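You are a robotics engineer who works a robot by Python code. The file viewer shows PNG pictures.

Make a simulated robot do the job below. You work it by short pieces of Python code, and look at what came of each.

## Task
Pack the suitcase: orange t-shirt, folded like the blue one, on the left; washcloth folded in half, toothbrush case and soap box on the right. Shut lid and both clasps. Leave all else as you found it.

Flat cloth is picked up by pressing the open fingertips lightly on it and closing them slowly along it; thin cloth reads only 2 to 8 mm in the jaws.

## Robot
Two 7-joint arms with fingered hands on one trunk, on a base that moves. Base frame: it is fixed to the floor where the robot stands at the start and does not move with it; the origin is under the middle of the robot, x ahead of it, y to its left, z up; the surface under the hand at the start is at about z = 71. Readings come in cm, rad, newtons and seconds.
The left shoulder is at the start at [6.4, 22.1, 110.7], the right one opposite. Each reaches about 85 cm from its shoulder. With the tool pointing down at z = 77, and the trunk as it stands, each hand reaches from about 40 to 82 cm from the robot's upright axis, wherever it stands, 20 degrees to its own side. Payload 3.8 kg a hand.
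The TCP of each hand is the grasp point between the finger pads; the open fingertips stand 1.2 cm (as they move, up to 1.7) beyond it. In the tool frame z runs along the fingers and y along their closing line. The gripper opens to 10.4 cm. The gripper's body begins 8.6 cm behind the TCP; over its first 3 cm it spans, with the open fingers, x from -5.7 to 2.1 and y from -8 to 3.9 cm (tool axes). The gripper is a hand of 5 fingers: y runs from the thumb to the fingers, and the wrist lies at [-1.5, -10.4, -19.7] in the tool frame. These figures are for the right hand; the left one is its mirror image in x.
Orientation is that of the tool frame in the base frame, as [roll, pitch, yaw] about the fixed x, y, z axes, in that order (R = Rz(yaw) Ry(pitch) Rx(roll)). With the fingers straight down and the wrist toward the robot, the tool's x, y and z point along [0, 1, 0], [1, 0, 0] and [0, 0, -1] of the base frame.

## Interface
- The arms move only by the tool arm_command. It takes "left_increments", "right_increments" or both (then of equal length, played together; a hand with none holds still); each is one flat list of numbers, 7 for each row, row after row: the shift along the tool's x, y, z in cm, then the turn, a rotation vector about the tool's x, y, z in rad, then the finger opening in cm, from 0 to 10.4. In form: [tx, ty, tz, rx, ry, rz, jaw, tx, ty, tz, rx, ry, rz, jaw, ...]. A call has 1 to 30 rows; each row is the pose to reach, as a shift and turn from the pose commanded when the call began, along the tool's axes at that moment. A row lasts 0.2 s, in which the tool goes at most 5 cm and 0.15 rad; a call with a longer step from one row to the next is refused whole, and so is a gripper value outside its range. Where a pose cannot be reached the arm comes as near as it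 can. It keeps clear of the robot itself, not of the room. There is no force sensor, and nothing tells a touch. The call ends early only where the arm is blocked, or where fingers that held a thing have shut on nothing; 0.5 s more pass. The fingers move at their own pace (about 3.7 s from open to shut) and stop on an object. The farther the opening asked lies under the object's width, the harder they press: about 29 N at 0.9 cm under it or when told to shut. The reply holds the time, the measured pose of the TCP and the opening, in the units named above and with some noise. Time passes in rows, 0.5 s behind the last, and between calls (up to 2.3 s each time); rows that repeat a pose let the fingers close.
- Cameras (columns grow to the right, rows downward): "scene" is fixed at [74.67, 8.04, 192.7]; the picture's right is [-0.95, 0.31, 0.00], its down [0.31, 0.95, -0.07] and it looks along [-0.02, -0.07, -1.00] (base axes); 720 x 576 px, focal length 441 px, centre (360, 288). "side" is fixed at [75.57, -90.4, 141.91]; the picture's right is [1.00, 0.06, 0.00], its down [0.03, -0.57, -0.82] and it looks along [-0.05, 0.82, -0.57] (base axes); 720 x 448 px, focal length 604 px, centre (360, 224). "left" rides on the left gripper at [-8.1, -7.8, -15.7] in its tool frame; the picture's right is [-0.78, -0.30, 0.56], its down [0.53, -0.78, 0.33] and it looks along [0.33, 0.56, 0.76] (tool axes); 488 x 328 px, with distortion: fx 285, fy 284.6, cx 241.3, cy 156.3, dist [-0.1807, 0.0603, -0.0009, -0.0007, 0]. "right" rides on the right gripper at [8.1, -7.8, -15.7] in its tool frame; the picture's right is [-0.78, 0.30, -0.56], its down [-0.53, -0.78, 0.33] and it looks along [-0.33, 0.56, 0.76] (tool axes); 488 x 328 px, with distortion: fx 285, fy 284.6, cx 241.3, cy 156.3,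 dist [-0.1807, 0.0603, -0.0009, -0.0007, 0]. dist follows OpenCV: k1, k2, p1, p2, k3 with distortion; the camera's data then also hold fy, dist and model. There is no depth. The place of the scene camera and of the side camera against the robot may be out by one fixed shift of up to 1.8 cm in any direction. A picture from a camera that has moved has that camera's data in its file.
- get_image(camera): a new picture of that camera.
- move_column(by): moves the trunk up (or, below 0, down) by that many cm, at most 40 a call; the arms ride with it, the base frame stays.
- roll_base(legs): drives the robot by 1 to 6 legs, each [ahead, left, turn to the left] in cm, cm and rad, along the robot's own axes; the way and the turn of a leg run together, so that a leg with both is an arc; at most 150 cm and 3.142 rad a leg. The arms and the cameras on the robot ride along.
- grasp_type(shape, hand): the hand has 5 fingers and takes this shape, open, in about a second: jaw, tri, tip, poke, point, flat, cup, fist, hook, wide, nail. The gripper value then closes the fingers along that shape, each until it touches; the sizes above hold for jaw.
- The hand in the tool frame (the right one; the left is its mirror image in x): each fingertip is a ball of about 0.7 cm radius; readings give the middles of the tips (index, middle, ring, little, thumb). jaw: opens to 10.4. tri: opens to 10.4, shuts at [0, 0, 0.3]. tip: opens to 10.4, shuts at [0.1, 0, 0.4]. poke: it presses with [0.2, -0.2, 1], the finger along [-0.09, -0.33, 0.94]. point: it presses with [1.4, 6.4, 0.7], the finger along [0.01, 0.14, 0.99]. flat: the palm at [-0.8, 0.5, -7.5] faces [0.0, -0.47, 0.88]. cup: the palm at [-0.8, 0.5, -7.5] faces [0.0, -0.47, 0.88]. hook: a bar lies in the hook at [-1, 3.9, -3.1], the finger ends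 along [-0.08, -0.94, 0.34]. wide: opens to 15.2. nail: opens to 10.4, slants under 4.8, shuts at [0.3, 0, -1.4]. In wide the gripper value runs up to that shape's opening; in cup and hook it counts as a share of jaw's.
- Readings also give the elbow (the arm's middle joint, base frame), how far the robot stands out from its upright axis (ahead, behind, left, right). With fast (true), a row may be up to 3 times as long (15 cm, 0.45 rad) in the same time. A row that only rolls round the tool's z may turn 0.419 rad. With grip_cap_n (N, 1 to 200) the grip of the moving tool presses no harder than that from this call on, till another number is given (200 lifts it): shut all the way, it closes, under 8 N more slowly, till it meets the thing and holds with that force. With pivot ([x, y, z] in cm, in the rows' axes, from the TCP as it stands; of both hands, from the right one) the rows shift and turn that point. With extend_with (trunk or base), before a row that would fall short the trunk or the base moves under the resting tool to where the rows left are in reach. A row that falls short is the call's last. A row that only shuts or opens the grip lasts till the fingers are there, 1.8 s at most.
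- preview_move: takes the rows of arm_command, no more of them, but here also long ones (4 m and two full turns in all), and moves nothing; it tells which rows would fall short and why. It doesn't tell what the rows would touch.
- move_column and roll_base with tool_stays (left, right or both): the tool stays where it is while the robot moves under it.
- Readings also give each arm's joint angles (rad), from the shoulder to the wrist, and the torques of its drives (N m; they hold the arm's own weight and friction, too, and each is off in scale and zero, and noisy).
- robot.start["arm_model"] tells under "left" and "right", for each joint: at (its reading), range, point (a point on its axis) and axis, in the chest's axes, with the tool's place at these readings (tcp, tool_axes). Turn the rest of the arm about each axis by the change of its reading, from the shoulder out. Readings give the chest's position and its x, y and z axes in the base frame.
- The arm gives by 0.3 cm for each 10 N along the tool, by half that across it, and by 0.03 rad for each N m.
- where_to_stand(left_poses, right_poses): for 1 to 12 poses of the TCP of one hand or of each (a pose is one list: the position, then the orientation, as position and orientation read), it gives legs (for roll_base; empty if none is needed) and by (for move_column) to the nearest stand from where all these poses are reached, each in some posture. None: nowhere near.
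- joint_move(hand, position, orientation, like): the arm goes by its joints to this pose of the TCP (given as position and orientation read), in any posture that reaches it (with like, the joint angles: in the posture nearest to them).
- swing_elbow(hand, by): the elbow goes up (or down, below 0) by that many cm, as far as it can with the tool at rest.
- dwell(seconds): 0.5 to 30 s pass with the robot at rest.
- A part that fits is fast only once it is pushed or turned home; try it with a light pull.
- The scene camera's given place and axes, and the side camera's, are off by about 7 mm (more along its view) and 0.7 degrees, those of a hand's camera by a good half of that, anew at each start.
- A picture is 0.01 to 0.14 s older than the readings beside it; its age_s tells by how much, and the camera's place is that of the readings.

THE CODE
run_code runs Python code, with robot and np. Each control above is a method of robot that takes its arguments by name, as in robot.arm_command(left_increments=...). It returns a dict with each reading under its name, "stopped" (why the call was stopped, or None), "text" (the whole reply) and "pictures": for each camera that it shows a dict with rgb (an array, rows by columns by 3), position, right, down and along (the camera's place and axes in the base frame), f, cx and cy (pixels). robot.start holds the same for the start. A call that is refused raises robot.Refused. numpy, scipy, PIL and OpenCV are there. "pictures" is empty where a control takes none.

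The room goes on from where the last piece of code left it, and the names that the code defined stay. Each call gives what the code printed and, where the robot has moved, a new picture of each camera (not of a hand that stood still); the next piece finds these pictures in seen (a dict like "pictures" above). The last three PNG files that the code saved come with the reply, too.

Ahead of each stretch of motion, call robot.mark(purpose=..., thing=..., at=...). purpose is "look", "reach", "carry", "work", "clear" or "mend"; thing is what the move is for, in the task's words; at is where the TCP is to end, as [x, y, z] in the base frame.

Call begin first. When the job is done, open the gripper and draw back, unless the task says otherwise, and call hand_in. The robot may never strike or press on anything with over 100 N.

Request:
begin()

```text
The code runs in /workdir/runs/start0.
time_s: 0.0
left_position: [34.72, 50.88, 93.63]
left_orientation: [-3.142, 0.005, 1.574]
left_grip_width: 10.37
left_shape: jaw
left_fingertips: [[-0.55, 5.74, 0.3], [1.14, 5.89, 0.45], [2.76, 5.98, 0.03], [4.29, 5.74, -1.95], [0.01, -5.96, 0.29]]
left_joint angles: [-0.33, 0.812, 1.115, 2.131, 1.26, -1.592, -0.133]
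left_joint torques: [2.45, 8.88, 5.36, 2.16, 0.05, 0.87, -0.01]
left_elbow: [-1.5, 45.11, 94.3]
right_position: [48.67, 9.36, 93.9]
right_orientation: [3.14, 0.0, 1.576]
right_grip_width: 10.37
right_shape: jaw
right_fingertips: [[0.6, 5.8, 0.28], [-1.05, 5.89, 0.41], [-2.76, 5.99, 0.02], [-4.3, 5.7, -1.93], [0.01, -5.9, 0.18]]
right_joint angles: [1.686, 0.188, -1.422, 1.778, -2.265, 1.689, -1.656]
right_joint torques: [14.97, -1.2, 8.09, -1.08, -0.44, 0.12, 0.01]
right_elbow: [35.51, -24.7, 109.0]
trunk travel left (down, up): [-18.9, 26.8]
robot x, y, heading: [0.14, -0.15, -0.004]
stands out: [56.0, 32.0, 57.0, 30.0]
chest position: [2.46, -0.0, 111.4]
chest axes: [[0.9823, 0.0, -0.1872], [0.0, 1.0, -0.0001], [0.1872, 0.0001, 0.9823]]
at 0 s; pictures: scene, right, left, side
```

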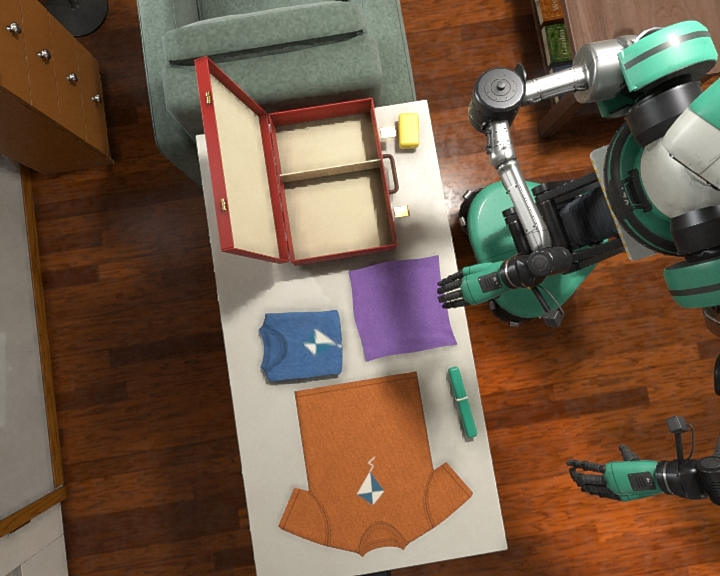

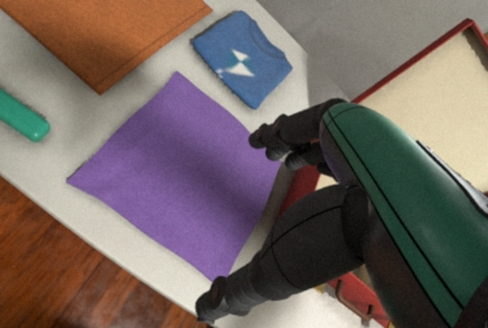

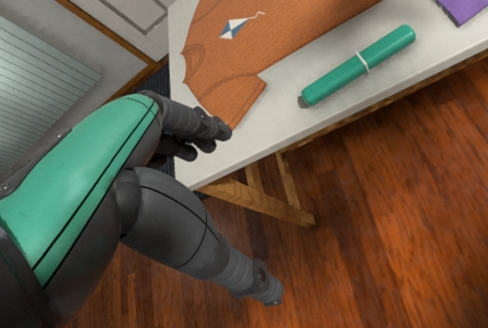

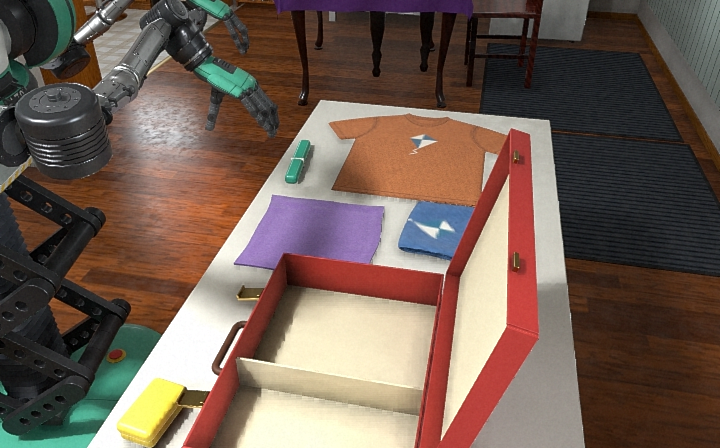

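```python
import numpy as np, cv2
from PIL import Image
st=robot.start
print(st.keys())
for k,v in st['pictures'].items():
    print(k,{a:(b if a!='rgb' else b.shape) for a,b in v.items()})
print(st['arm_model'])
print([m for m in dir(robot) if not m.startswith('_')])
P0=st['pictures']
def crop(pic,x0,y0,x1,y1,s,name,grid=None):
    im=pic['rgb'] if isinstance(pic,dict) else pic
    c=cv2.resize(np.ascontiguousarray(im[y0:y1,x0:x1]),None,fx=s,fy=s,interpolation=cv2.INTER_CUBIC)
    if grid:
        for x in range((x0//grid+1)*grid,x1,grid):
            X=int((x-x0+0.5)*s)
            cv2.line(c,(X,0),(X,8),(255,255,0),1); cv2.putText(c,str(x),(X-12,20),cv2.FONT_HERSHEY_SIMPLEX,0.4,(255,255,0),1)
        for y in range((y0//grid+1)*grid,y1,grid):
            Y=int((y-y0+0.5)*s)
            cv2.line(c,(0,Y),(8,Y),(255,255,0),1); cv2.putText(c,str(y),(10,Y+4),cv2.FONT_HERSHEY_SIMPLEX,0.4,(255,255,0),1)
    Image.fromarray(c).save(name)
crop(P0['scene'],180,40,460,290,4,'a.png',20)
crop(P0['scene'],230,240,520,576,3,'b.png',20)
crop(P0['side'],90,90,600,448,2,'c.png',20)
```

```text
dict_keys(['stopped', 'text', 'time_s', 'left_position', 'left_orientation', 'left_grip_width', 'left_shape', 'left_fingertips', 'left_joint angles', 'left_joint torques', 'left_elbow', 'right_position', 'right_orientation', 'right_grip_width', 'right_shape', 'right_fingertips', 'right_joint angles', 'right_joint torques', 'right_elbow', 'trunk travel left (down, up)', 'robot x, y, heading', 'stands out', 'chest position', 'chest axes', 'pictures', 'arm_model'])
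scene {'position': array([ 74.67,   8.04, 192.7 ]), 'right': array([-0.9508,  0.3099,  0.    ]), 'down': array([ 0.3091,  0.9484, -0.0711]), 'along': array([-0.022 , -0.0676, -0.9975]), 'f': 441.3, 'cx': 360.0, 'cy': 288.0, 'age_s': 0.016, 'rgb': (576, 720, 3)}
right {'position': array([ 40.84,  17.41, 109.6 ]), 'right': array([ 0.2995, -0.7748,  0.5568]), 'down': array([-0.773 , -0.539 , -0.3343]), 'along': array([ 0.5591, -0.3304, -0.7604]), 'f': 285.0, 'cx': 241.3, 'cy': 156.3, 'fy': 284.6, 'dist': array([-0.1807,  0.0603, -0.0009, -0.0007,  0.    ]), 'model': 'radial', 'age_s': 0.03, 'rgb': (328, 488, 3)}
left {'position': array([ 26.9 ,  42.86, 109.51]), 'right': array([-0.2925, -0.7805, -0.5524]), 'down': array([-0.779 ,  0.5295, -0.3358]), 'along': array([ 0.5546,  0.3321, -0.763 ]), 'f': 285.0, 'cx': 241.3, 'cy': 156.3, 'fy': 284.6, 'dist': array([-0.1807,  0.0603, -0.0009, -0.0007,  0.    ]), 'model': 'radial', 'age_s': 0.034, 'rgb': (328, 488, 3)}
side {'position': array([ 75.57, -90.4 , 141.91]), 'right': array([0.9985, 0.0552, 0.    ]), 'down': array([ 0.0313, -0.5669, -0.8232]), 'along': array([-0.0454,  0.8219, -0.5678]), 'f': 603.8, 'cx': 360.0, 'cy': 224.0, 'age_s': 0.032, 'rgb': (448, 720, 3)}
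{'left': {'at': [-0.33022, 0.81228, 1.11579, 2.13052, 1.2596, -1.59244, -0.1323], 'range': [[-1.15192, 2.96706], [-0.40143, 2.56563], [-2.56563, 2.56563], [0.03491, 2.51327], [-2.86234, 2.86234], [-2.00713, 2.00713], [-3.00197, 3.00197]], 'point': [[3.97, 15.19, 0.02], [3.97, 22.09, 0.03], [2.02, 28.45, -5.68], [-0.68, 45.12, -17.57], [6.56, 49.36, -10.61], [21.05, 52.44, 6.06], [25.12, 52.43, 2.36]], 'axis': [[0.0, -1.0, -0.0001], [0.946, 0.0001, -0.3241], [0.2229, -0.7259, 0.6507], [0.7465, -0.3022, -0.5929], [-0.6497, -0.1382, -0.7476], [0.0915, -0.9904, 0.1036], [-0.7404, 0.0019, 0.6721]], 'slides': [False, False, False, False, False, False, False], 'tcp': [35.0, 50.88, -11.36], 'tool_axes': [[-0.0029, 1.0, -0.006], [0.9824, 0.004, 0.1868], [0.1868, -0.0054, -0.9824]]}, 'right': {'at': [1.68564, 0.18902, -1.42175, 1.77779, -2.26614, 1.68948, -1.65614], 'range': [[-1.15192, 2.96706], [-0.40143, 2.56563], [-2.56563, 2.56563], [0.03491, 2.51327], [-2.86234, 2.86234], [-2.00713, 2.00713], [-3.00197, 3.00197]], 'point': [[3.97, -15.22, 0.02], [3.97, -22.13, 0.02], [12.52, -23.77, 1.01], [32.96, -24.74, 3.81], [35.5, -14.31, 5.73], [34.69, 7.75, 8.91], [38.76, 7.77, 5.22]], 'axis': [[0.0, -1.0, -0.0001], [0.1149, 0.0001, -0.9934], [0.9757, -0.188, 0.1128], [-0.1413, -0.146, 0.9791], [-0.0366, 0.9892, 0.1423], [-0.669, 0.0815, -0.7388], [0.7415, 0.0042, -0.671]], 'slides': [False, False, False, False, False, False, False], 'tcp': [48.65, 9.33, -8.5], 'tool_axes': [[-0.0057, 1.0, 0.0], [0.9821, 0.0056, 0.1883], [0.1883, 0.0011, -0.9821]]}}
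['Refused', 'start']
at 0 s; pictures: a.png, b.png, c.png
```

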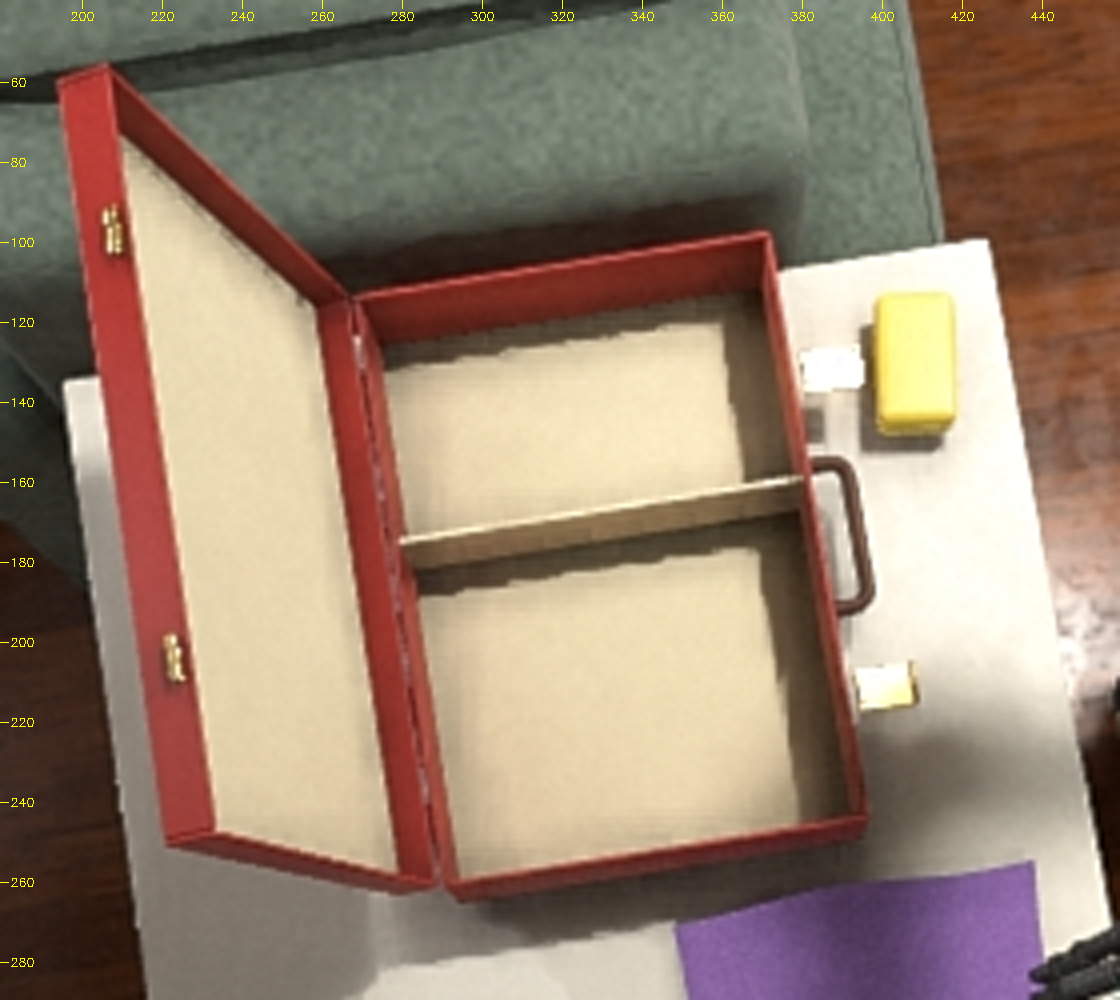

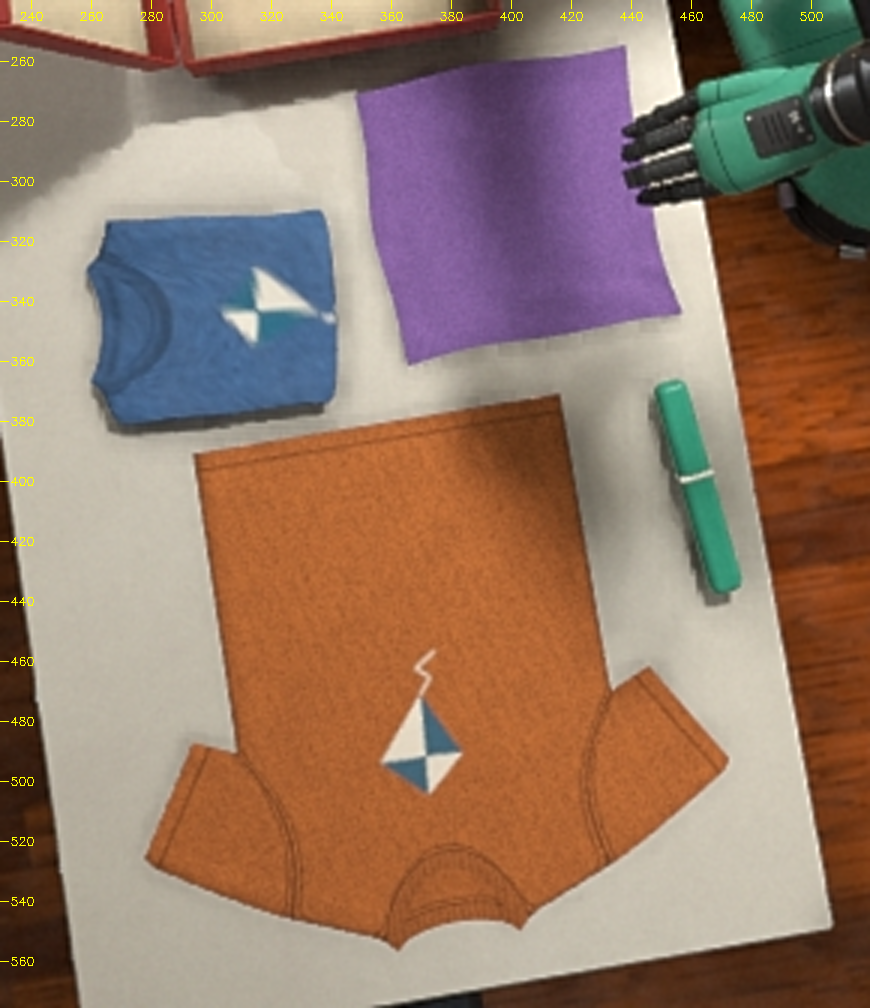

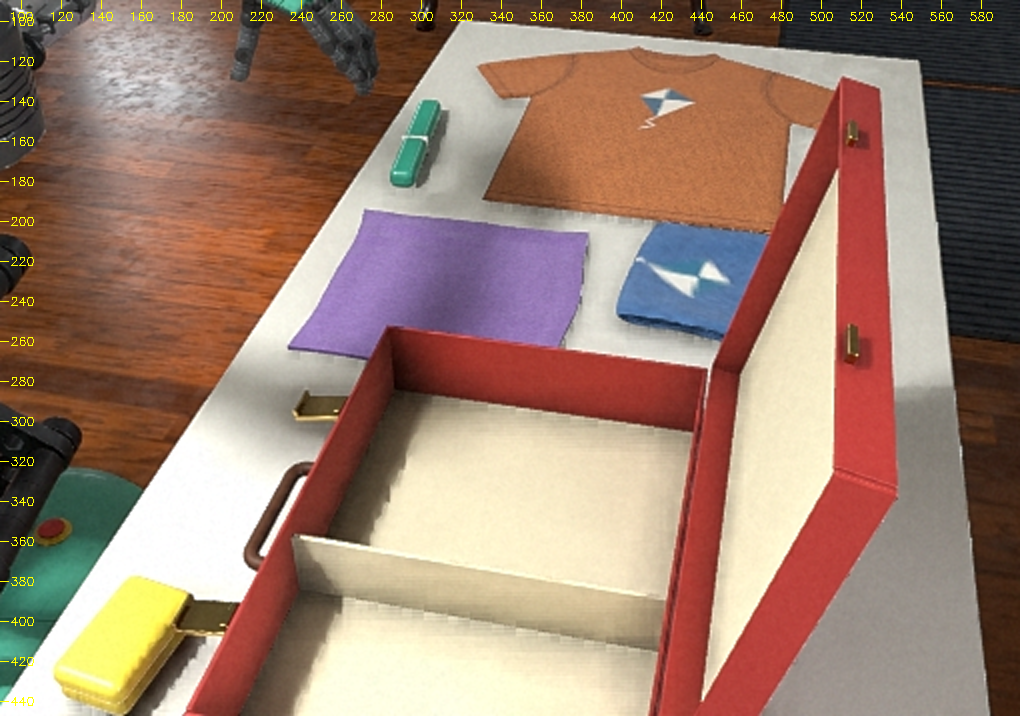

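```python
from scipy.spatial.transform import Rotation as Rot
def ray(c,u,v):
    if 'dist' in c:
        K=np.array([[c['f'],0,c['cx']],[0,c['fy'],c['cy']],[0,0,1.]])
        p=cv2.undistortPointsIter(np.array([[[u,v]]],float),K,np.array(c['dist']),None,None,(3,50,1e-9))[0,0]
        x,y=p
    else:
        x=(u-c['cx'])/c['f']; y=(v-c['cy'])/c['f']
    d=np.array(c['right'])*x+np.array(c['down'])*y+np.array(c['along'])
    return np.array(c['position'],float),d/np.linalg.norm(d)
def onz(c,u,v,z=71):
    o,d=ray(c,u,v); return o+d*(z-o[2])/d[2]
def proj(c,p):
    q=np.array(p,float)-c['position']
    x,y,z=q@c['right'],q@c['down'],q@c['along']
    x/=z;y/=z
    if 'dist' in c:
        k1,k2,p1,p2,k3=c['dist']; r2=x*x+y*y
        s=1+k1*r2+k2*r2*r2
        x,y=x*s+2*p1*x*y+p2*(r2+2*x*x), y*s+p1*(r2+2*y*y)+2*p2*x*y
        return np.array([c['f']*x+c['cx'],c['fy']*y+c['cy']])
    return np.array([c['f']*x+c['cx'],c['f']*y+c['cy']])
def tri(obs):
    A=np.zeros((3,3));b=np.zeros(3);rs=[]
    for c,u,v in obs:
        o,d=ray(c,u,v);M=np.eye(3)-np.outer(d,d);A+=M;b+=M@o;rs.append((o,M))
    p=np.linalg.solve(A,b)
    return p,[round(float(np.linalg.norm(M@(p-o))),2) for o,M in rs]
np.set_printoptions(precision=2,suppress=True,linewidth=160)
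S=P0['scene']
for n,(u,v) in dict(t1=(426.5,99.5),t2=(195.5,134.5),t3=(507,548.5),t4=(256,575),hemN=(416,371),hemF=(294.5,391),pitN=(433,469.5),pitF=(308.5,490),slN1=(446,462),slN2=(472,493),slF1=(293.5,487.5),slF2=(278,525.5),neckN=(403,549),neckF=(362,556),shN=(432,527),shF=(327,545),w1=(437.5,254.5),w2=(348.5,270.5),w3=(365.5,361),w4=(456.5,344),b1=(265,313),b2=(337,309.5),b3=(340,374),b4=(269,381)).items():
    print(n,onz(S,u,v))
crop(P0['scene'],245,295,360,395,9,'a.png',10)
crop(P0['right'],170,0,310,120,8,'b.png',10)
crop(P0['side'],385,190,490,270,10,'c.png',10)
```

```text
t1 [ 37.26 -45.57  71.  ]
t2 [102.81 -56.14  71.  ]
t3 [56.38 77.76 71.  ]
t4 [121.67  63.56  71.  ]
hemN [64.49 26.11 71.  ]
hemF [97.62 20.97 71.  ]
pitN [68.49 52.34 71.  ]
pitF [101.9   47.07  71.  ]
slN1 [64.53 51.56 71.  ]
slN2 [60.53 61.37 71.  ]
slF1 [105.52  45.21  71.  ]
slF2 [112.39  53.3   71.  ]
neckN [82.65 69.33 71.  ]
neckF [93.55 67.65 71.  ]
shN [73.53 66.38 71.  ]
shF [101.51  62.11  71.  ]
w1 [48.61 -2.41 71.  ]
w2 [73.51 -5.82 71.  ]
w3 [76.75 19.27 71.  ]
w4 [51.61 22.61 71.  ]
b1 [99.   -1.75 71.  ]
b2 [79.85  3.48 71.  ]
b3 [84.46 20.46 71.  ]
b4 [103.42  16.26  71.  ]
at 0 s; pictures: a.png, b.png, c.png
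```

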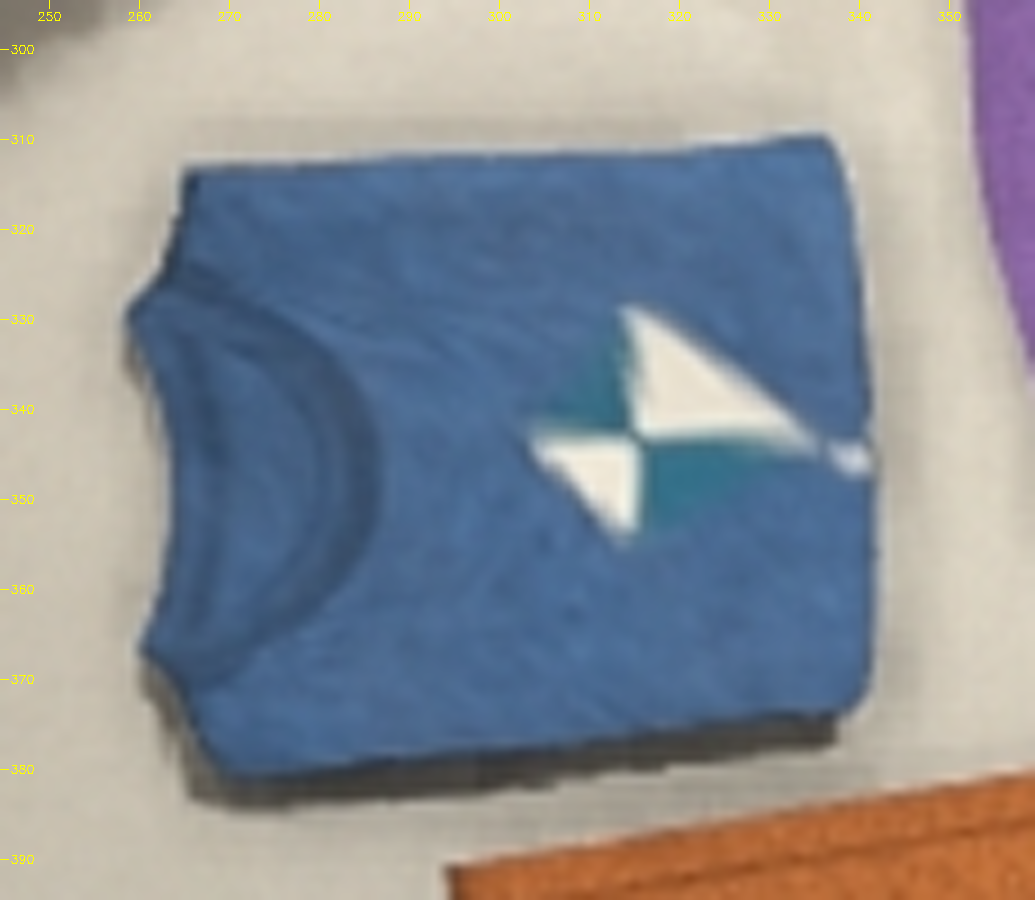

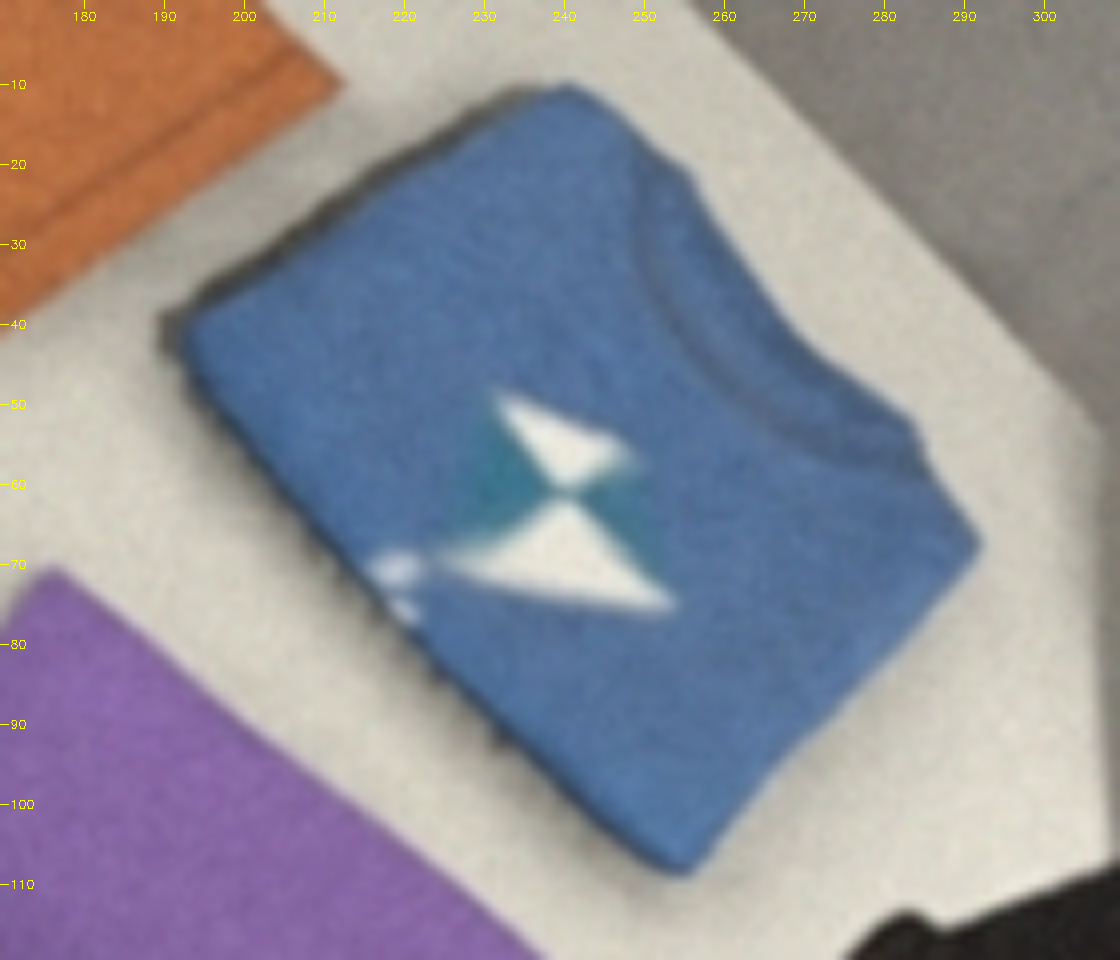

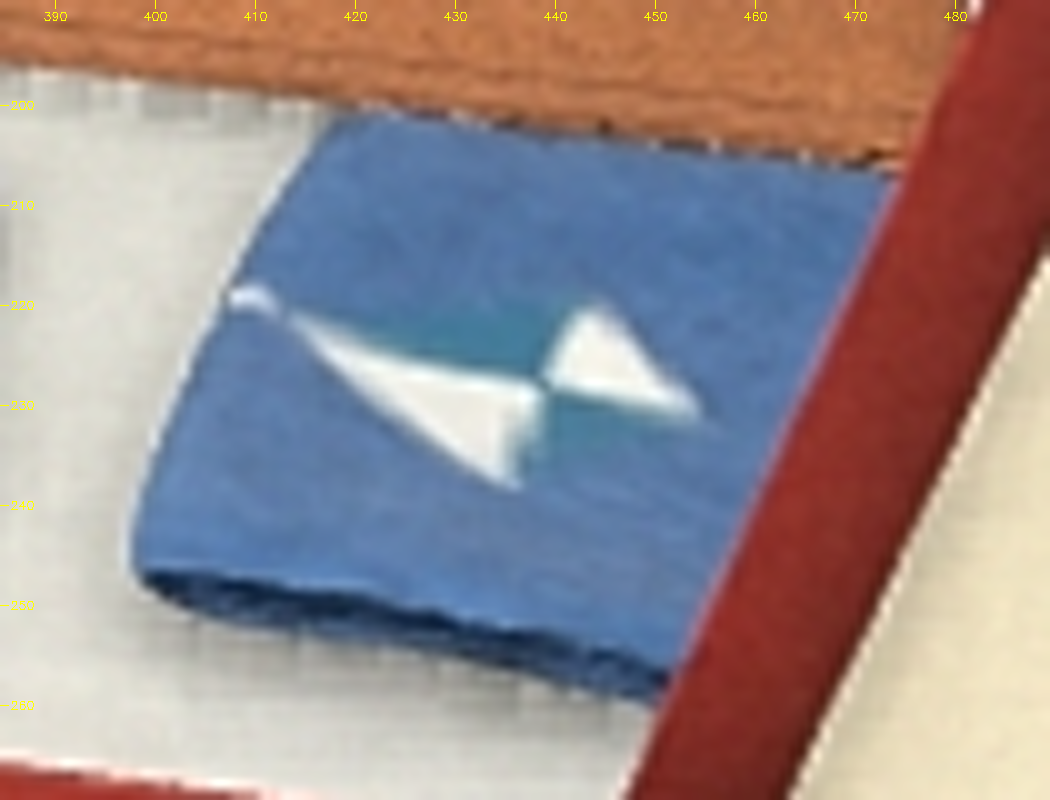

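```python
def snap(cam,n=4):
    ims=[];c=None
    for i in range(n):
        r=robot.get_image(camera=cam)
        c=dict(r['pictures'][cam]); ims.append(c['rgb'].astype(np.float32))
    c['rgb']=np.clip(np.mean(ims,0)+0.5,0,255).astype(np.uint8)
    return c
A0={k:snap(k,6) for k in ['scene','side','left','right']}
r=robot.get_image(camera='scene'); print(r.keys()); print(r['text'])
crop(A0['left'],130,0,488,240,3,'a.png',20)
crop(A0['right'],0,0,488,328,2.4,'b.png',20)
crop(A0['side'],170,0,570,280,3,'c.png',20)
for k in ['left','right']: print(A0[k]['position'],A0[k]['along'])
```

```text
dict_keys(['stopped', 'text', 'taken', 'pictures'])
taken
[ 26.9   42.86 109.51] [ 0.55  0.33 -0.76]
[ 40.84  17.41 109.6 ] [ 0.56 -0.33 -0.76]
at 0 s; pictures: a.png, b.png, c.png
```

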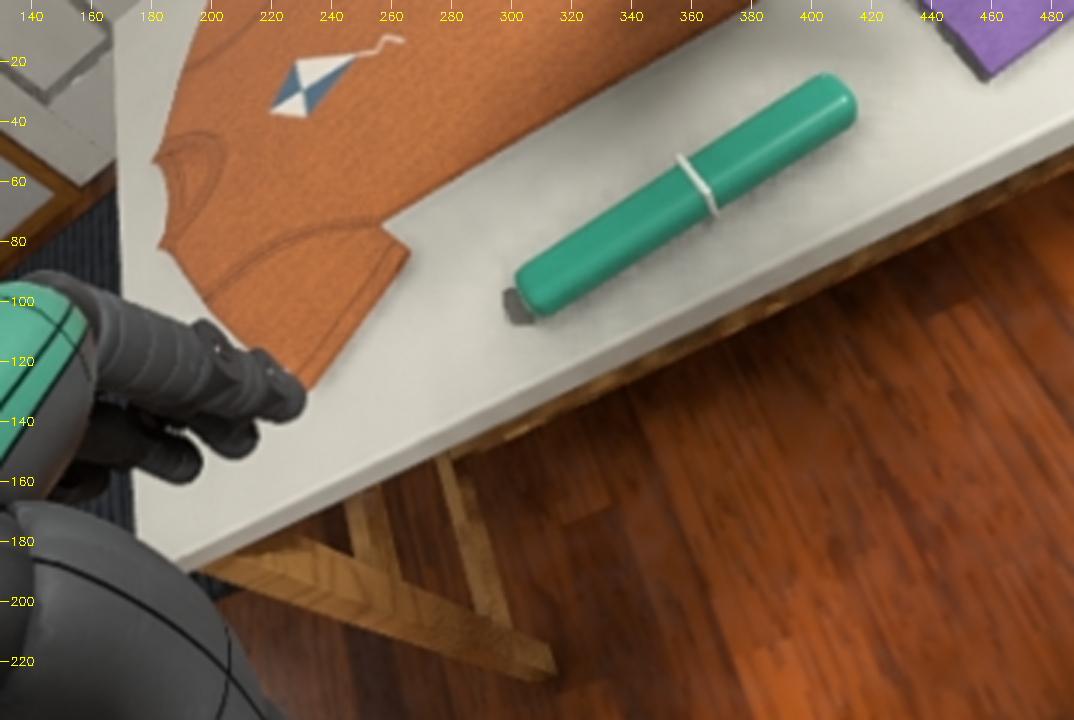

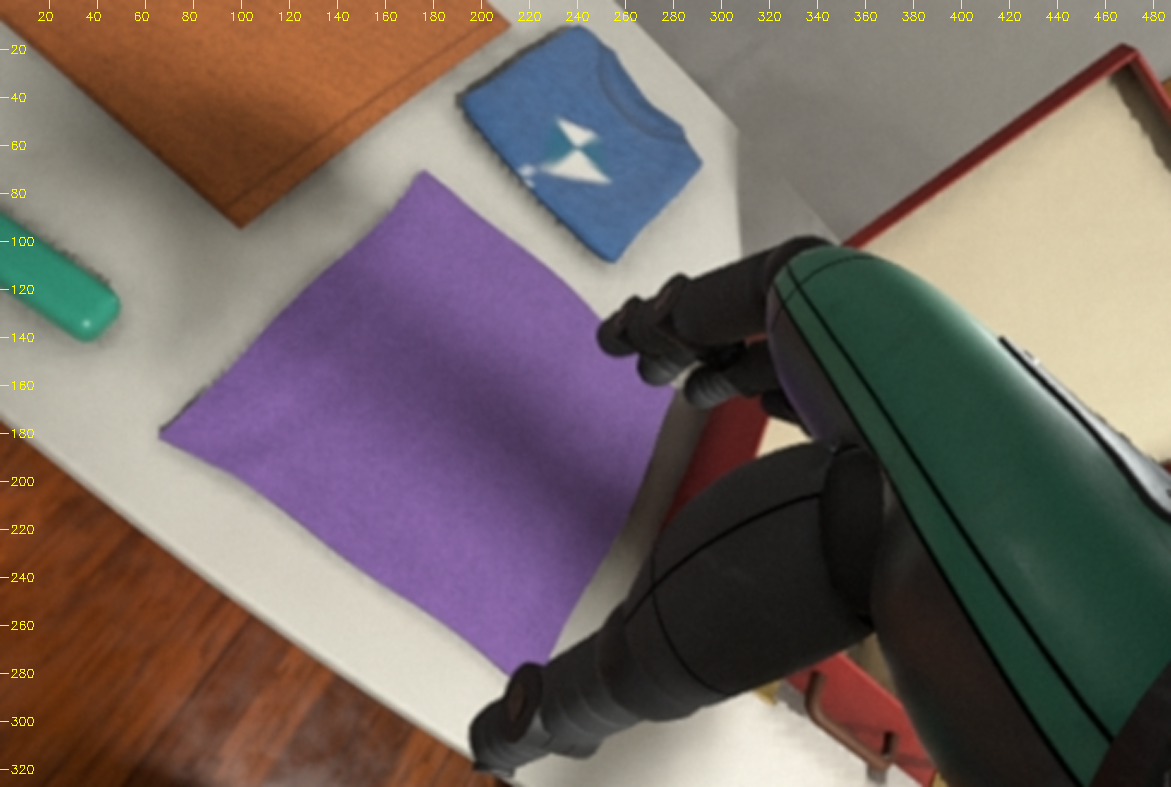

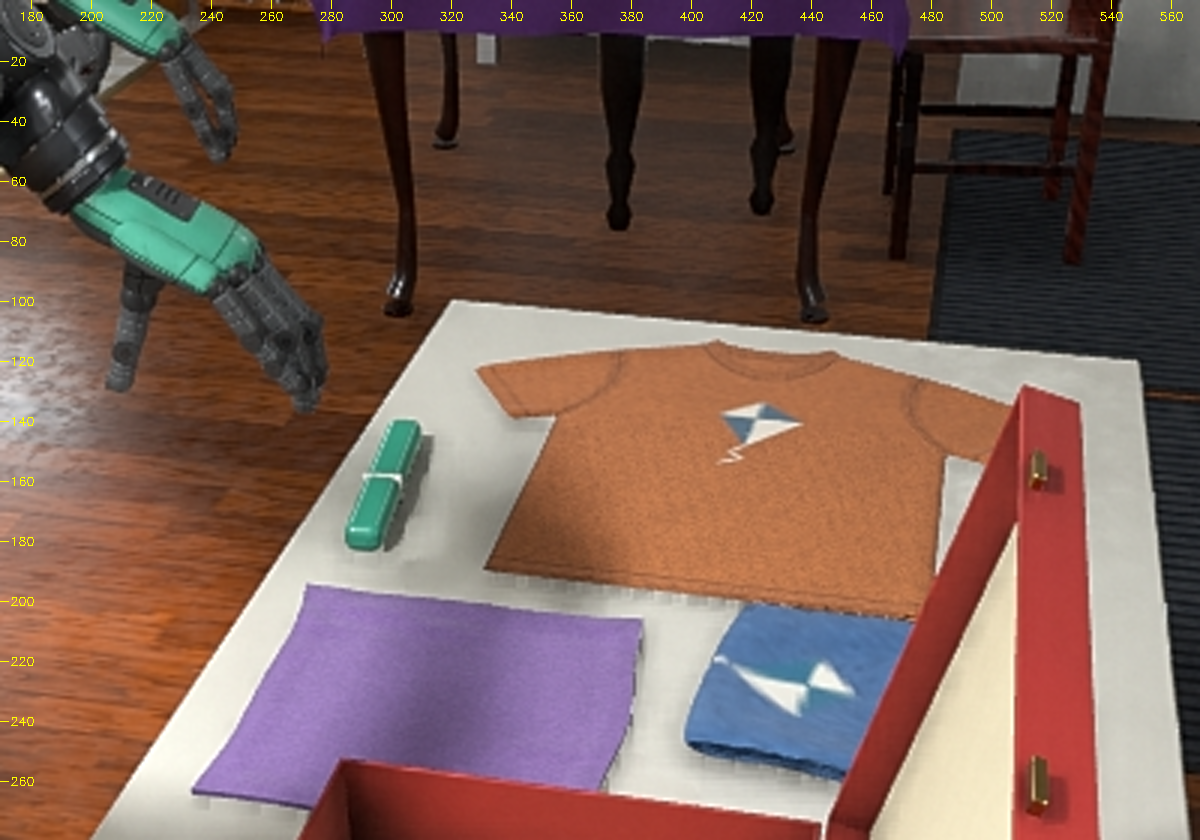

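```python
def Rof(o): return Rot.from_euler('xyz',o).as_matrix()
def tips(rd,h):
    return np.array(rd[h+'_position'])+np.array(rd[h+'_fingertips'])@Rof(rd[h+'_orientation']).T
def cropm(c,x0,y0,x1,y1,s,pts=(),grid=10):
    im=cv2.resize(np.ascontiguousarray(c['rgb'][y0:y1,x0:x1]),None,fx=s,fy=s,interpolation=cv2.INTER_CUBIC)
    if grid:
        for x in range((x0//grid+1)*grid,x1,grid):
            X=int((x-x0)*s); cv2.line(im,(X,0),(X,8),(255,255,0),1); cv2.putText(im,str(x),(X-12,20),cv2.FONT_HERSHEY_SIMPLEX,0.4,(255,255,0),1)
        for y in range((y0//grid+1)*grid,y1,grid):
            Y=int((y-y0)*s); cv2.line(im,(0,Y),(8,Y),(255,255,0),1); cv2.putText(im,str(y),(10,Y+4),cv2.FONT_HERSHEY_SIMPLEX,0.4,(255,255,0),1)
    for p in pts:
        u,v=proj(c,p); cv2.drawMarker(im,(int((u-x0)*s),int((v-y0)*s)),(255,0,0),cv2.MARKER_CROSS,9,1)
    return im
def save(name,*ims):
    H=max(i.shape[0] for i in ims)
    Image.fromarray(np.hstack([np.pad(i,((0,H-i.shape[0]),(0,4),(0,0))) for i in ims])).save(name)
TR=tips(st,'right');TL=tips(st,'left')
for k in A0:
    print(k,[proj(A0[k],p).round(1).tolist() for p in (list(TR) if k!='left' else [])+(list(TL) if k!='right' else [])])
save('a.png',cropm(A0['scene'],425,265,485,325,9,TR),cropm(A0['scene'],555,445,615,505,9,TL))
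save('b.png',cropm(A0['side'],190,10,290,150,7,list(TR)+list(TL)))
save('c.png',cropm(A0['left'],160,90,300,320,4,TL),cropm(A0['right'],180,100,320,328,4,TR))
```

```text
scene [[448.2, 299.8], [445.3, 293.0], [442.7, 285.8], [443.3, 278.1], [496.5, 280.9], [567.6, 454.6], [569.3, 462.0], [572.3, 470.0], [580.3, 479.8], [618.4, 440.0]]
side [[275.4, 126.9], [274.5, 131.5], [273.3, 133.8], [269.2, 127.5], [211.6, 126.5], [246.3, 53.5], [248.4, 51.8], [249.9, 48.0], [249.4, 37.9], [198.7, 51.9]]
left [[230.1, 141.4], [214.8, 152.2], [196.8, 160.2], [166.8, 164.7], [277.5, 295.3]]
right [[253.3, 141.0], [268.3, 152.1], [287.0, 160.8], [316.8, 166.0], [206.7, 296.2]]
at 0 s; pictures: a.png, b.png, c.png
```

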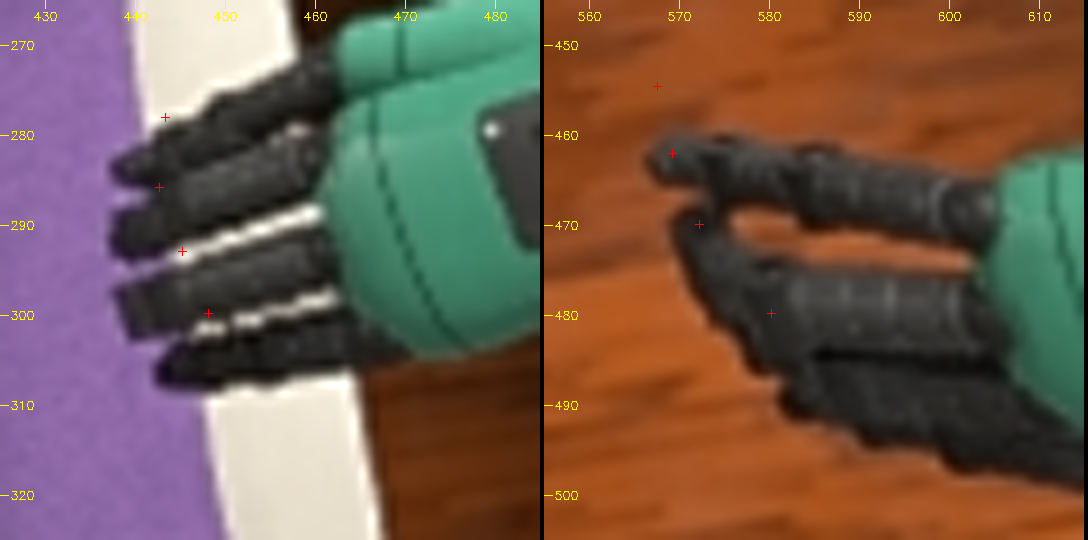

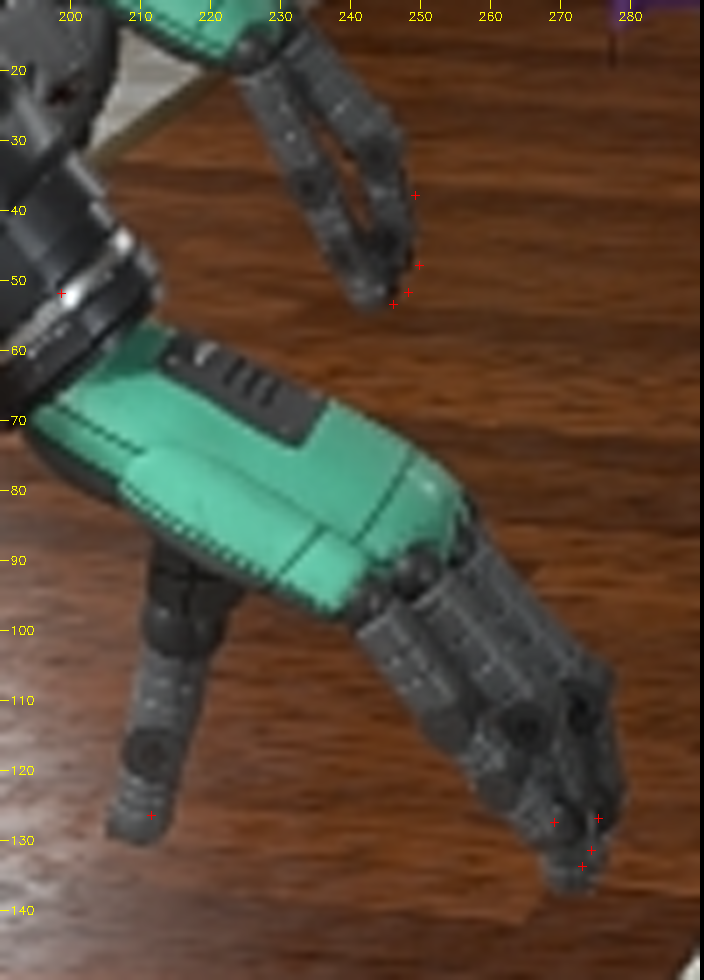

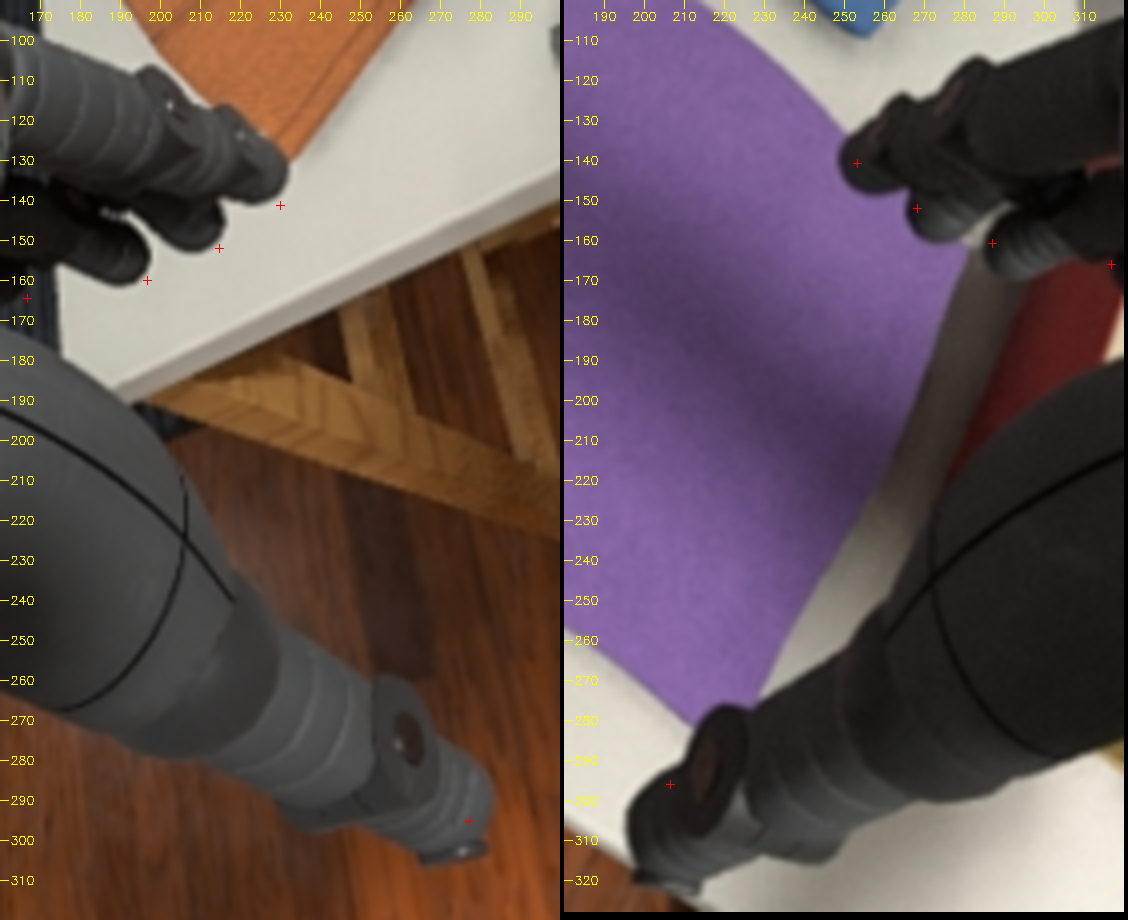

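```python
from scipy.optimize import least_squares
def corr(c,d):
    # d: shift (cam axes), rotvec (cam axes)
    M=np.array([c['right'],c['down'],c['along']],float).T
    U,_,Vt=np.linalg.svd(M);M=U@Vt
    M2=M@Rot.from_rotvec(d[3:6]).as_matrix()
    o=dict(c);o['position']=np.array(c['position'])+M@d[:3];o['right'],o['down'],o['along']=M2.T
    return o
OBS={'scene':dict(hemN=(416.7,371.3),hemF=(294.7,391.3),pitN=(433.7,470),slN1=(446.3,462),slN2=(473,494.3),neckN=(403.7,550),neckF=(362.7,557),kite=(372,492.3),w1=(438.7,255),w3=(366,361.7),w4=(457.3,344.3),t3=(507.7,549),pitF=(309,491),bk=(315.5,343.3),
        cFL=(396,248.5),cBL=(294,264.7),lidL=(233,247),lidR=(206.5,55.5),dvF=(380,159.3),t2x=None),
 'side':dict(hemN=(331.3,189.7),pitN=(355,138.7),slN1=(340.3,139),slN2=(328.7,123),neckN=(409.3,113.7),neckF=(448,117.3),kite=(422.7,140),pitF=(485.3,152),w1=(234,264),w4=(272.7,194.7),w3=(384,206.3),t3=(320.7,99.7),bk=(439.3,227.7),
        cFL=(283.5,252.7),cBL=(443,273.7),lidL=(510.7,128.5),lidR=(506.5,324),dvF=(237,357.3)),
 'left':dict(pitN=(257.3,74.7),slN1=(267,84.3),neckN=(182.7,82),neckF=(180.7,53.3),kite=(231,29.7),w4=(459.3,26)),
 'right':dict(hemN=(100.4,95.4),hemF=(212.9,10.4),w3=(176.7,70.8),w4=(66.3,181.7),bk=(240.4,61.6),lidL=(467.5,17.5))}
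OBS['scene'].pop('t2x')
FT=[('left','left',0,(224.5,133)),('left','left',1,(208.5,145)),('left','left',2,(190,153.5)),('left','left',4,(270,291)),
('right','right',0,(257,140)),('right','right',1,(273.5,152.5)),('right','right',2,(293,162)),('right','right',4,(208,308)),
('scene','right',0,(445.3,305.7)),('scene','right',1,(441,299.3)),('scene','right',2,(440,290.8)),('scene','right',3,(440,283.5)),('scene','left',0,(569.3,462.7)),('scene','left',1,(572,470.5)),
('side','right',4,(209.8,126.3)),('side','right',2,(271.3,133.5)),('side','left',0,(243.3,51))]
names=sorted({n for k in OBS for n in OBS[k] if sum(n in OBS[j] for j in OBS)>1})
flat=['hemN','hemF','pitN','slN1','slN2','neckN','neckF','kite','pitF']
X0=np.array([tri([(A0[k],*OBS[k][n]) for k in OBS if n in OBS[k]])[0] for n in names])
cams=['scene','side','left','right']
def unpack(x):
    d={k:x[6*i:6*i+6] for i,k in enumerate(cams)}
    return d,x[24:27],{'left':x[27:30],'right':x[30:33]},x[33],x[34:].reshape(-1,3)
def mk(x):
    d,sh,ho,zt,X=unpack(x);C={}
    for k in cams:
        C[k]=corr(A0[k],d[k]); C[k]['position']=C[k]['position']+(sh if k in('scene','side') else ho[k])
    return C
def res(x):
    d,sh,ho,zt,X=unpack(x);C=mk(x);r=[]
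    for k in cams:
        r+=list(d[k][:3]/(0.5 if k in('scene','side') else 0.3))+list(d[k][3:]/(0.009 if k in('scene','side') else 0.006))
        for n,uv in OBS[k].items():
            if n in names: r+=list((proj(C[k],X[names.index(n)])-uv)/0.7)
    r+=list(sh/1.0)+list(ho['left']/0.25)+list(ho['right']/0.25)
    for k,h,i,uv in FT:
        r+=list((proj(C[k],{'left':TL,'right':TR}[h][i]+ho[h])-uv)/(1.0 if k in('scene','side') else 2))
    for n in flat: r.append((X[names.index(n),2]-zt-0.2)/0.1)
    r.append((X[names.index('t3'),2]-zt)/0.1); r.append((zt-71)/0.5)
    return np.array(r)
x0=np.r_[np.zeros(33),71,X0.ravel()]
sol=least_squares(res,x0,loss='soft_l1')
d,sh,ho,zt,X=unpack(sol.x);CC=mk(sol.x)
print('cost',sol.cost,len(sol.fun),'zt',zt,'sh',sh,ho)
for k in cams: print(k,d[k][:3],np.degrees(d[k][3:]))
for n,p in zip(names,X): print(n,p,[ (k,(proj(CC[k],p)-OBS[k][n]).round(1).tolist()) for k in cams if n in OBS[k]])
J=sol.jac;cov=np.linalg.inv(J.T@J);print('sd zt',cov[33,33]**.5)
```

```text
cost 30.671625662591943 176 zt 71.28821093979526 sh [-0.16 -0.17 -0.53] {'left': array([-0.14,  0.03,  0.12]), 'right': array([ 0.15, -0.02, -0.17])}
scene [0.73 0.06 1.08] [ 0.63 -0.04  0.17]
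side [ 0.45 -0.17 -0.55] [ 0.11  0.21 -0.23]
left [0.49 0.41 0.32] [-0.36 -0.11  0.09]
right [-0.13 -0.08  1.15] [-0.17 -0.22  0.51]
bk [86.69  9.13 72.75] [('scene', [0.2, -0.0]), ('side', [-0.1, 0.2]), ('right', [0.1, -0.3])]
cBL [ 85.68 -11.93  78.04] [('scene', [-1.5, 0.2]), ('side', [-0.5, 0.0])]
cFL [58.4  -7.57 77.85] [('scene', [2.0, -0.3]), ('side', [0.7, 0.1])]
dvF [ 55.38 -31.69  77.29] [('scene', [-0.5, 0.2]), ('side', [-0.3, -0.0])]
hemF [96.08 19.43 71.51] [('scene', [-0.3, -0.2]), ('right', [-0.4, 0.1])]
hemN [63.53 24.64 71.5 ] [('scene', [-0.5, -0.1]), ('side', [0.1, -0.3]), ('right', [-0.2, 0.3])]
kite [84.73 50.62 71.51] [('scene', [-0.4, -0.1]), ('side', [-0.1, -0.0]), ('left', [0.1, 0.4])]
lidL [ 92.87 -13.38 105.47] [('scene', [0.8, 3.5]), ('side', [0.8, -0.1]), ('right', [0.5, 1.2])]
lidR [ 86.38 -53.06 106.09] [('scene', [0.1, -0.0]), ('side', [0.1, -0.0])]
neckF [92.09 65.29 71.46] [('scene', [-0.3, 0.0]), ('side', [-0.5, -0.2]), ('left', [-0.2, -0.2])]
neckN [81.43 66.95 71.47] [('scene', [-0.2, -0.1]), ('side', [-0.3, -0.2]), ('left', [-0.1, -0.1])]
pitF [100.2   45.19  71.47] [('scene', [0.0, -0.1]), ('side', [0.1, -0.3])]
pitN [67.32 50.3  71.48] [('scene', [0.3, -0.4]), ('side', [0.3, -0.0]), ('left', [-0.2, -0.0])]
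slN1 [63.58 49.51 71.52] [('scene', [0.2, 0.1]), ('side', [0.3, 0.5]), ('left', [0.1, 0.1])]
slN2 [59.61 59.4  71.48] [('scene', [0.2, -0.2]), ('side', [0.3, -0.2])]
t3 [55.64 75.27 71.3 ] [('scene', [0.1, 0.0]), ('side', [0.1, 0.2])]
w1 [47.71 -3.17 71.39] [('scene', [-0.6, 0.3]), ('side', [-0.4, -0.1])]
w3 [75.48 17.92 71.82] [('scene', [-0.0, -0.3]), ('side', [0.1, -0.1]), ('right', [-0.2, -0.0])]
w4 [50.81 21.4  71.65] [('scene', [-0.1, 0.4]), ('side', [-0.1, -0.1]), ('left', [0.1, 0.1]), ('right', [0.2, -0.0])]
sd zt 0.30623436121609676
at 0 s; pictures: none, as the robot has not moved
```

```python
DC={k:d[k].copy() for k in cams}
def fixcam(k,c):
    if k in('scene','side'):
        o=dict(CC[k]);o['rgb']=c['rgb'];return o
    return corr(c,DC[k])
def look(k,n=3): return fixcam(k,snap(k,n))
S=CC['scene'];SD=CC['side']
ZT=71.3
t1,t2,t3=onz(S,426.7,99.7,ZT),onz(S,195.5,134.7,ZT),onz(S,507.7,549,ZT);t4=onz(SD,549.3,120,ZT)
print(t1,t2,t3,t4)
TH=np.arctan2(*(t3-t1)[[1,0]])-np.pi/2;print(TH,np.degrees(TH),np.degrees(np.arctan2(*(t2-t1)[[1,0]])))
RT=Rot.from_euler('z',TH).as_matrix()
def T(p): return np.array(p,float)@RT      # base -> table
def B(p): return np.array(p,float)@RT.T    # table -> base
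for n,p in zip(['t1','t2','t3','t4'],[t1,t2,t3,t4]): print(n,T(p))
for n,uv in dict(OBS['scene'],slF1=(294,488),slF2=(278.3,526),shN=(432.5,527.5),shF=(327.5,545.7),w2=(348.7,271.3)).items():
    print(n,T(onz(S,*uv,71.5)))
for n,uv in dict(b1=(265.3,313.5),b2=(337,309.5),b3=(340,374),b4=(269,381),bn1=(259,330),bn2=(260,367),bf=(342,345)).items(): print(n,T(onz(S,*uv,72.7)))
def projN(c,P):
    q=P-c['position'];x,y,z=q@c['right'],q@c['down'],q@c['along'];z=np.where(z<1e-3,1e-3,z);x=x/z;y=y/z
    if 'dist' in c:
        k1,k2,p1,p2,k3=c['dist']; r2=x*x+y*y;s=1+k1*r2+k2*r2*r2
        x,y=x*s+2*p1*x*y+p2*(r2+2*x*x), y*s+p1*(r2+2*y*y)+2*p2*x*y
        return c['f']*x+c['cx'],c['fy']*y+c['cy']
    return c['f']*x+c['cx'],c['f']*y+c['cy']
def top(c,u0,u1,v0,v1,z=71.5,s=12,pts=(),g=5):
    # as the robot sees it: u up, v to the left
    vs=v1-(np.arange(int((v1-v0)*s))+.5)/s;us=u1-(np.arange(int((u1-u0)*s))+.5)/s
    V,U=np.meshgrid(vs,us);P=np.stack([U,V,np.full_like(U,z)],-1)@RT.T
    mx,my=projN(c,P)
    im=cv2.remap(np.ascontiguousarray(c['rgb']),(mx-.5).astype(np.float32),(my-.5).astype(np.float32),cv2.INTER_CUBIC)
    for v in range(int(np.ceil(v0/g))*g,int(v1)+1,g):
        X=int((v1-v)*s);cv2.putText(im,str(v),(X-8,12),cv2.FONT_HERSHEY_SIMPLEX,0.4,(255,255,0),1)
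        for u in range(int(np.ceil(u0/g))*g,int(u1)+1,g):
            cv2.drawMarker(im,(X,int((u1-u)*s)),(0,255,255),cv2.MARKER_CROSS,4,1)
    for u in range(int(np.ceil(u0/g))*g,int(u1)+1,g): cv2.putText(im,str(u),(2,int((u1-u)*s)+4),cv2.FONT_HERSHEY_SIMPLEX,0.4,(255,255,0),1)
    for p in pts: cv2.drawMarker(im,(int((v1-p[1])*s),int((u1-p[0])*s)),(255,0,0),cv2.MARKER_TILTED_CROSS,9,1)
    return im
save('a.png',top(S,35,115,-45,90,s=9))
save('b.png',top(S,40,100,-50,10,z=78,s=16))
save('c.png',top(S,-40,130,-90,130,z=0,s=5,g=10))
```

```text
[ 36.27 -46.08  71.3 ] [101.16 -56.73  71.3 ] [55.66 75.26 71.3 ] [120.13  65.6   71.3 ]
-0.15845049982092885 -9.07854490147763 -9.316632449026061
t1 [ 43.09 -39.78  71.3 ]
t2 [108.84 -40.05  71.3 ]
t3 [43.09 83.1  71.3 ]
t4 [108.27  83.73  71.3 ]
hemN [58.72 34.39 71.5 ]
hemF [91.74 34.42 71.5 ]
pitN [58.64 60.37 71.5 ]
slN1 [55.02 58.89 71.5 ]
slN2 [49.55 68.09 71.5 ]
neckN [69.79 78.96 71.5 ]
neckF [80.56 78.99 71.5 ]
kite [75.57 63.39 71.5 ]
w1 [47.46  4.37 71.5 ]
w3 [71.71 29.73 71.5 ]
w4 [46.72 29.05 71.5 ]
t3 [43.14 82.99 71.5 ]
pitF [91.82 60.45 71.5 ]
bk [84.34 22.73 71.5 ]
cFL [58.69  0.74 71.5 ]
cBL [86.93  0.72 71.5 ]
lidL [102.72  -6.77  71.5 ]
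lidR [102.7  -62.53  71.5 ]
dvF [ 58.93 -24.74  71.5 ]
slF1 [95.59 59.08 71.5 ]
slF2 [101.03  67.9   71.5 ]
shN [61.46 74.63 71.5 ]
shF [89.13 74.78 71.5 ]
w2 [72.46  4.89 71.5 ]
b1 [96.3  12.72 72.7 ]
b2 [77.17 14.72 72.7 ]
b3 [79.03 31.72 72.7 ]
b4 [97.86 30.54 72.7 ]
bn1 [98.59 16.81 72.7 ]
bn2 [99.7  26.53 72.7 ]
bf [77.32 24.26 72.7 ]
at 0 s; pictures: a.png, b.png, c.png
```

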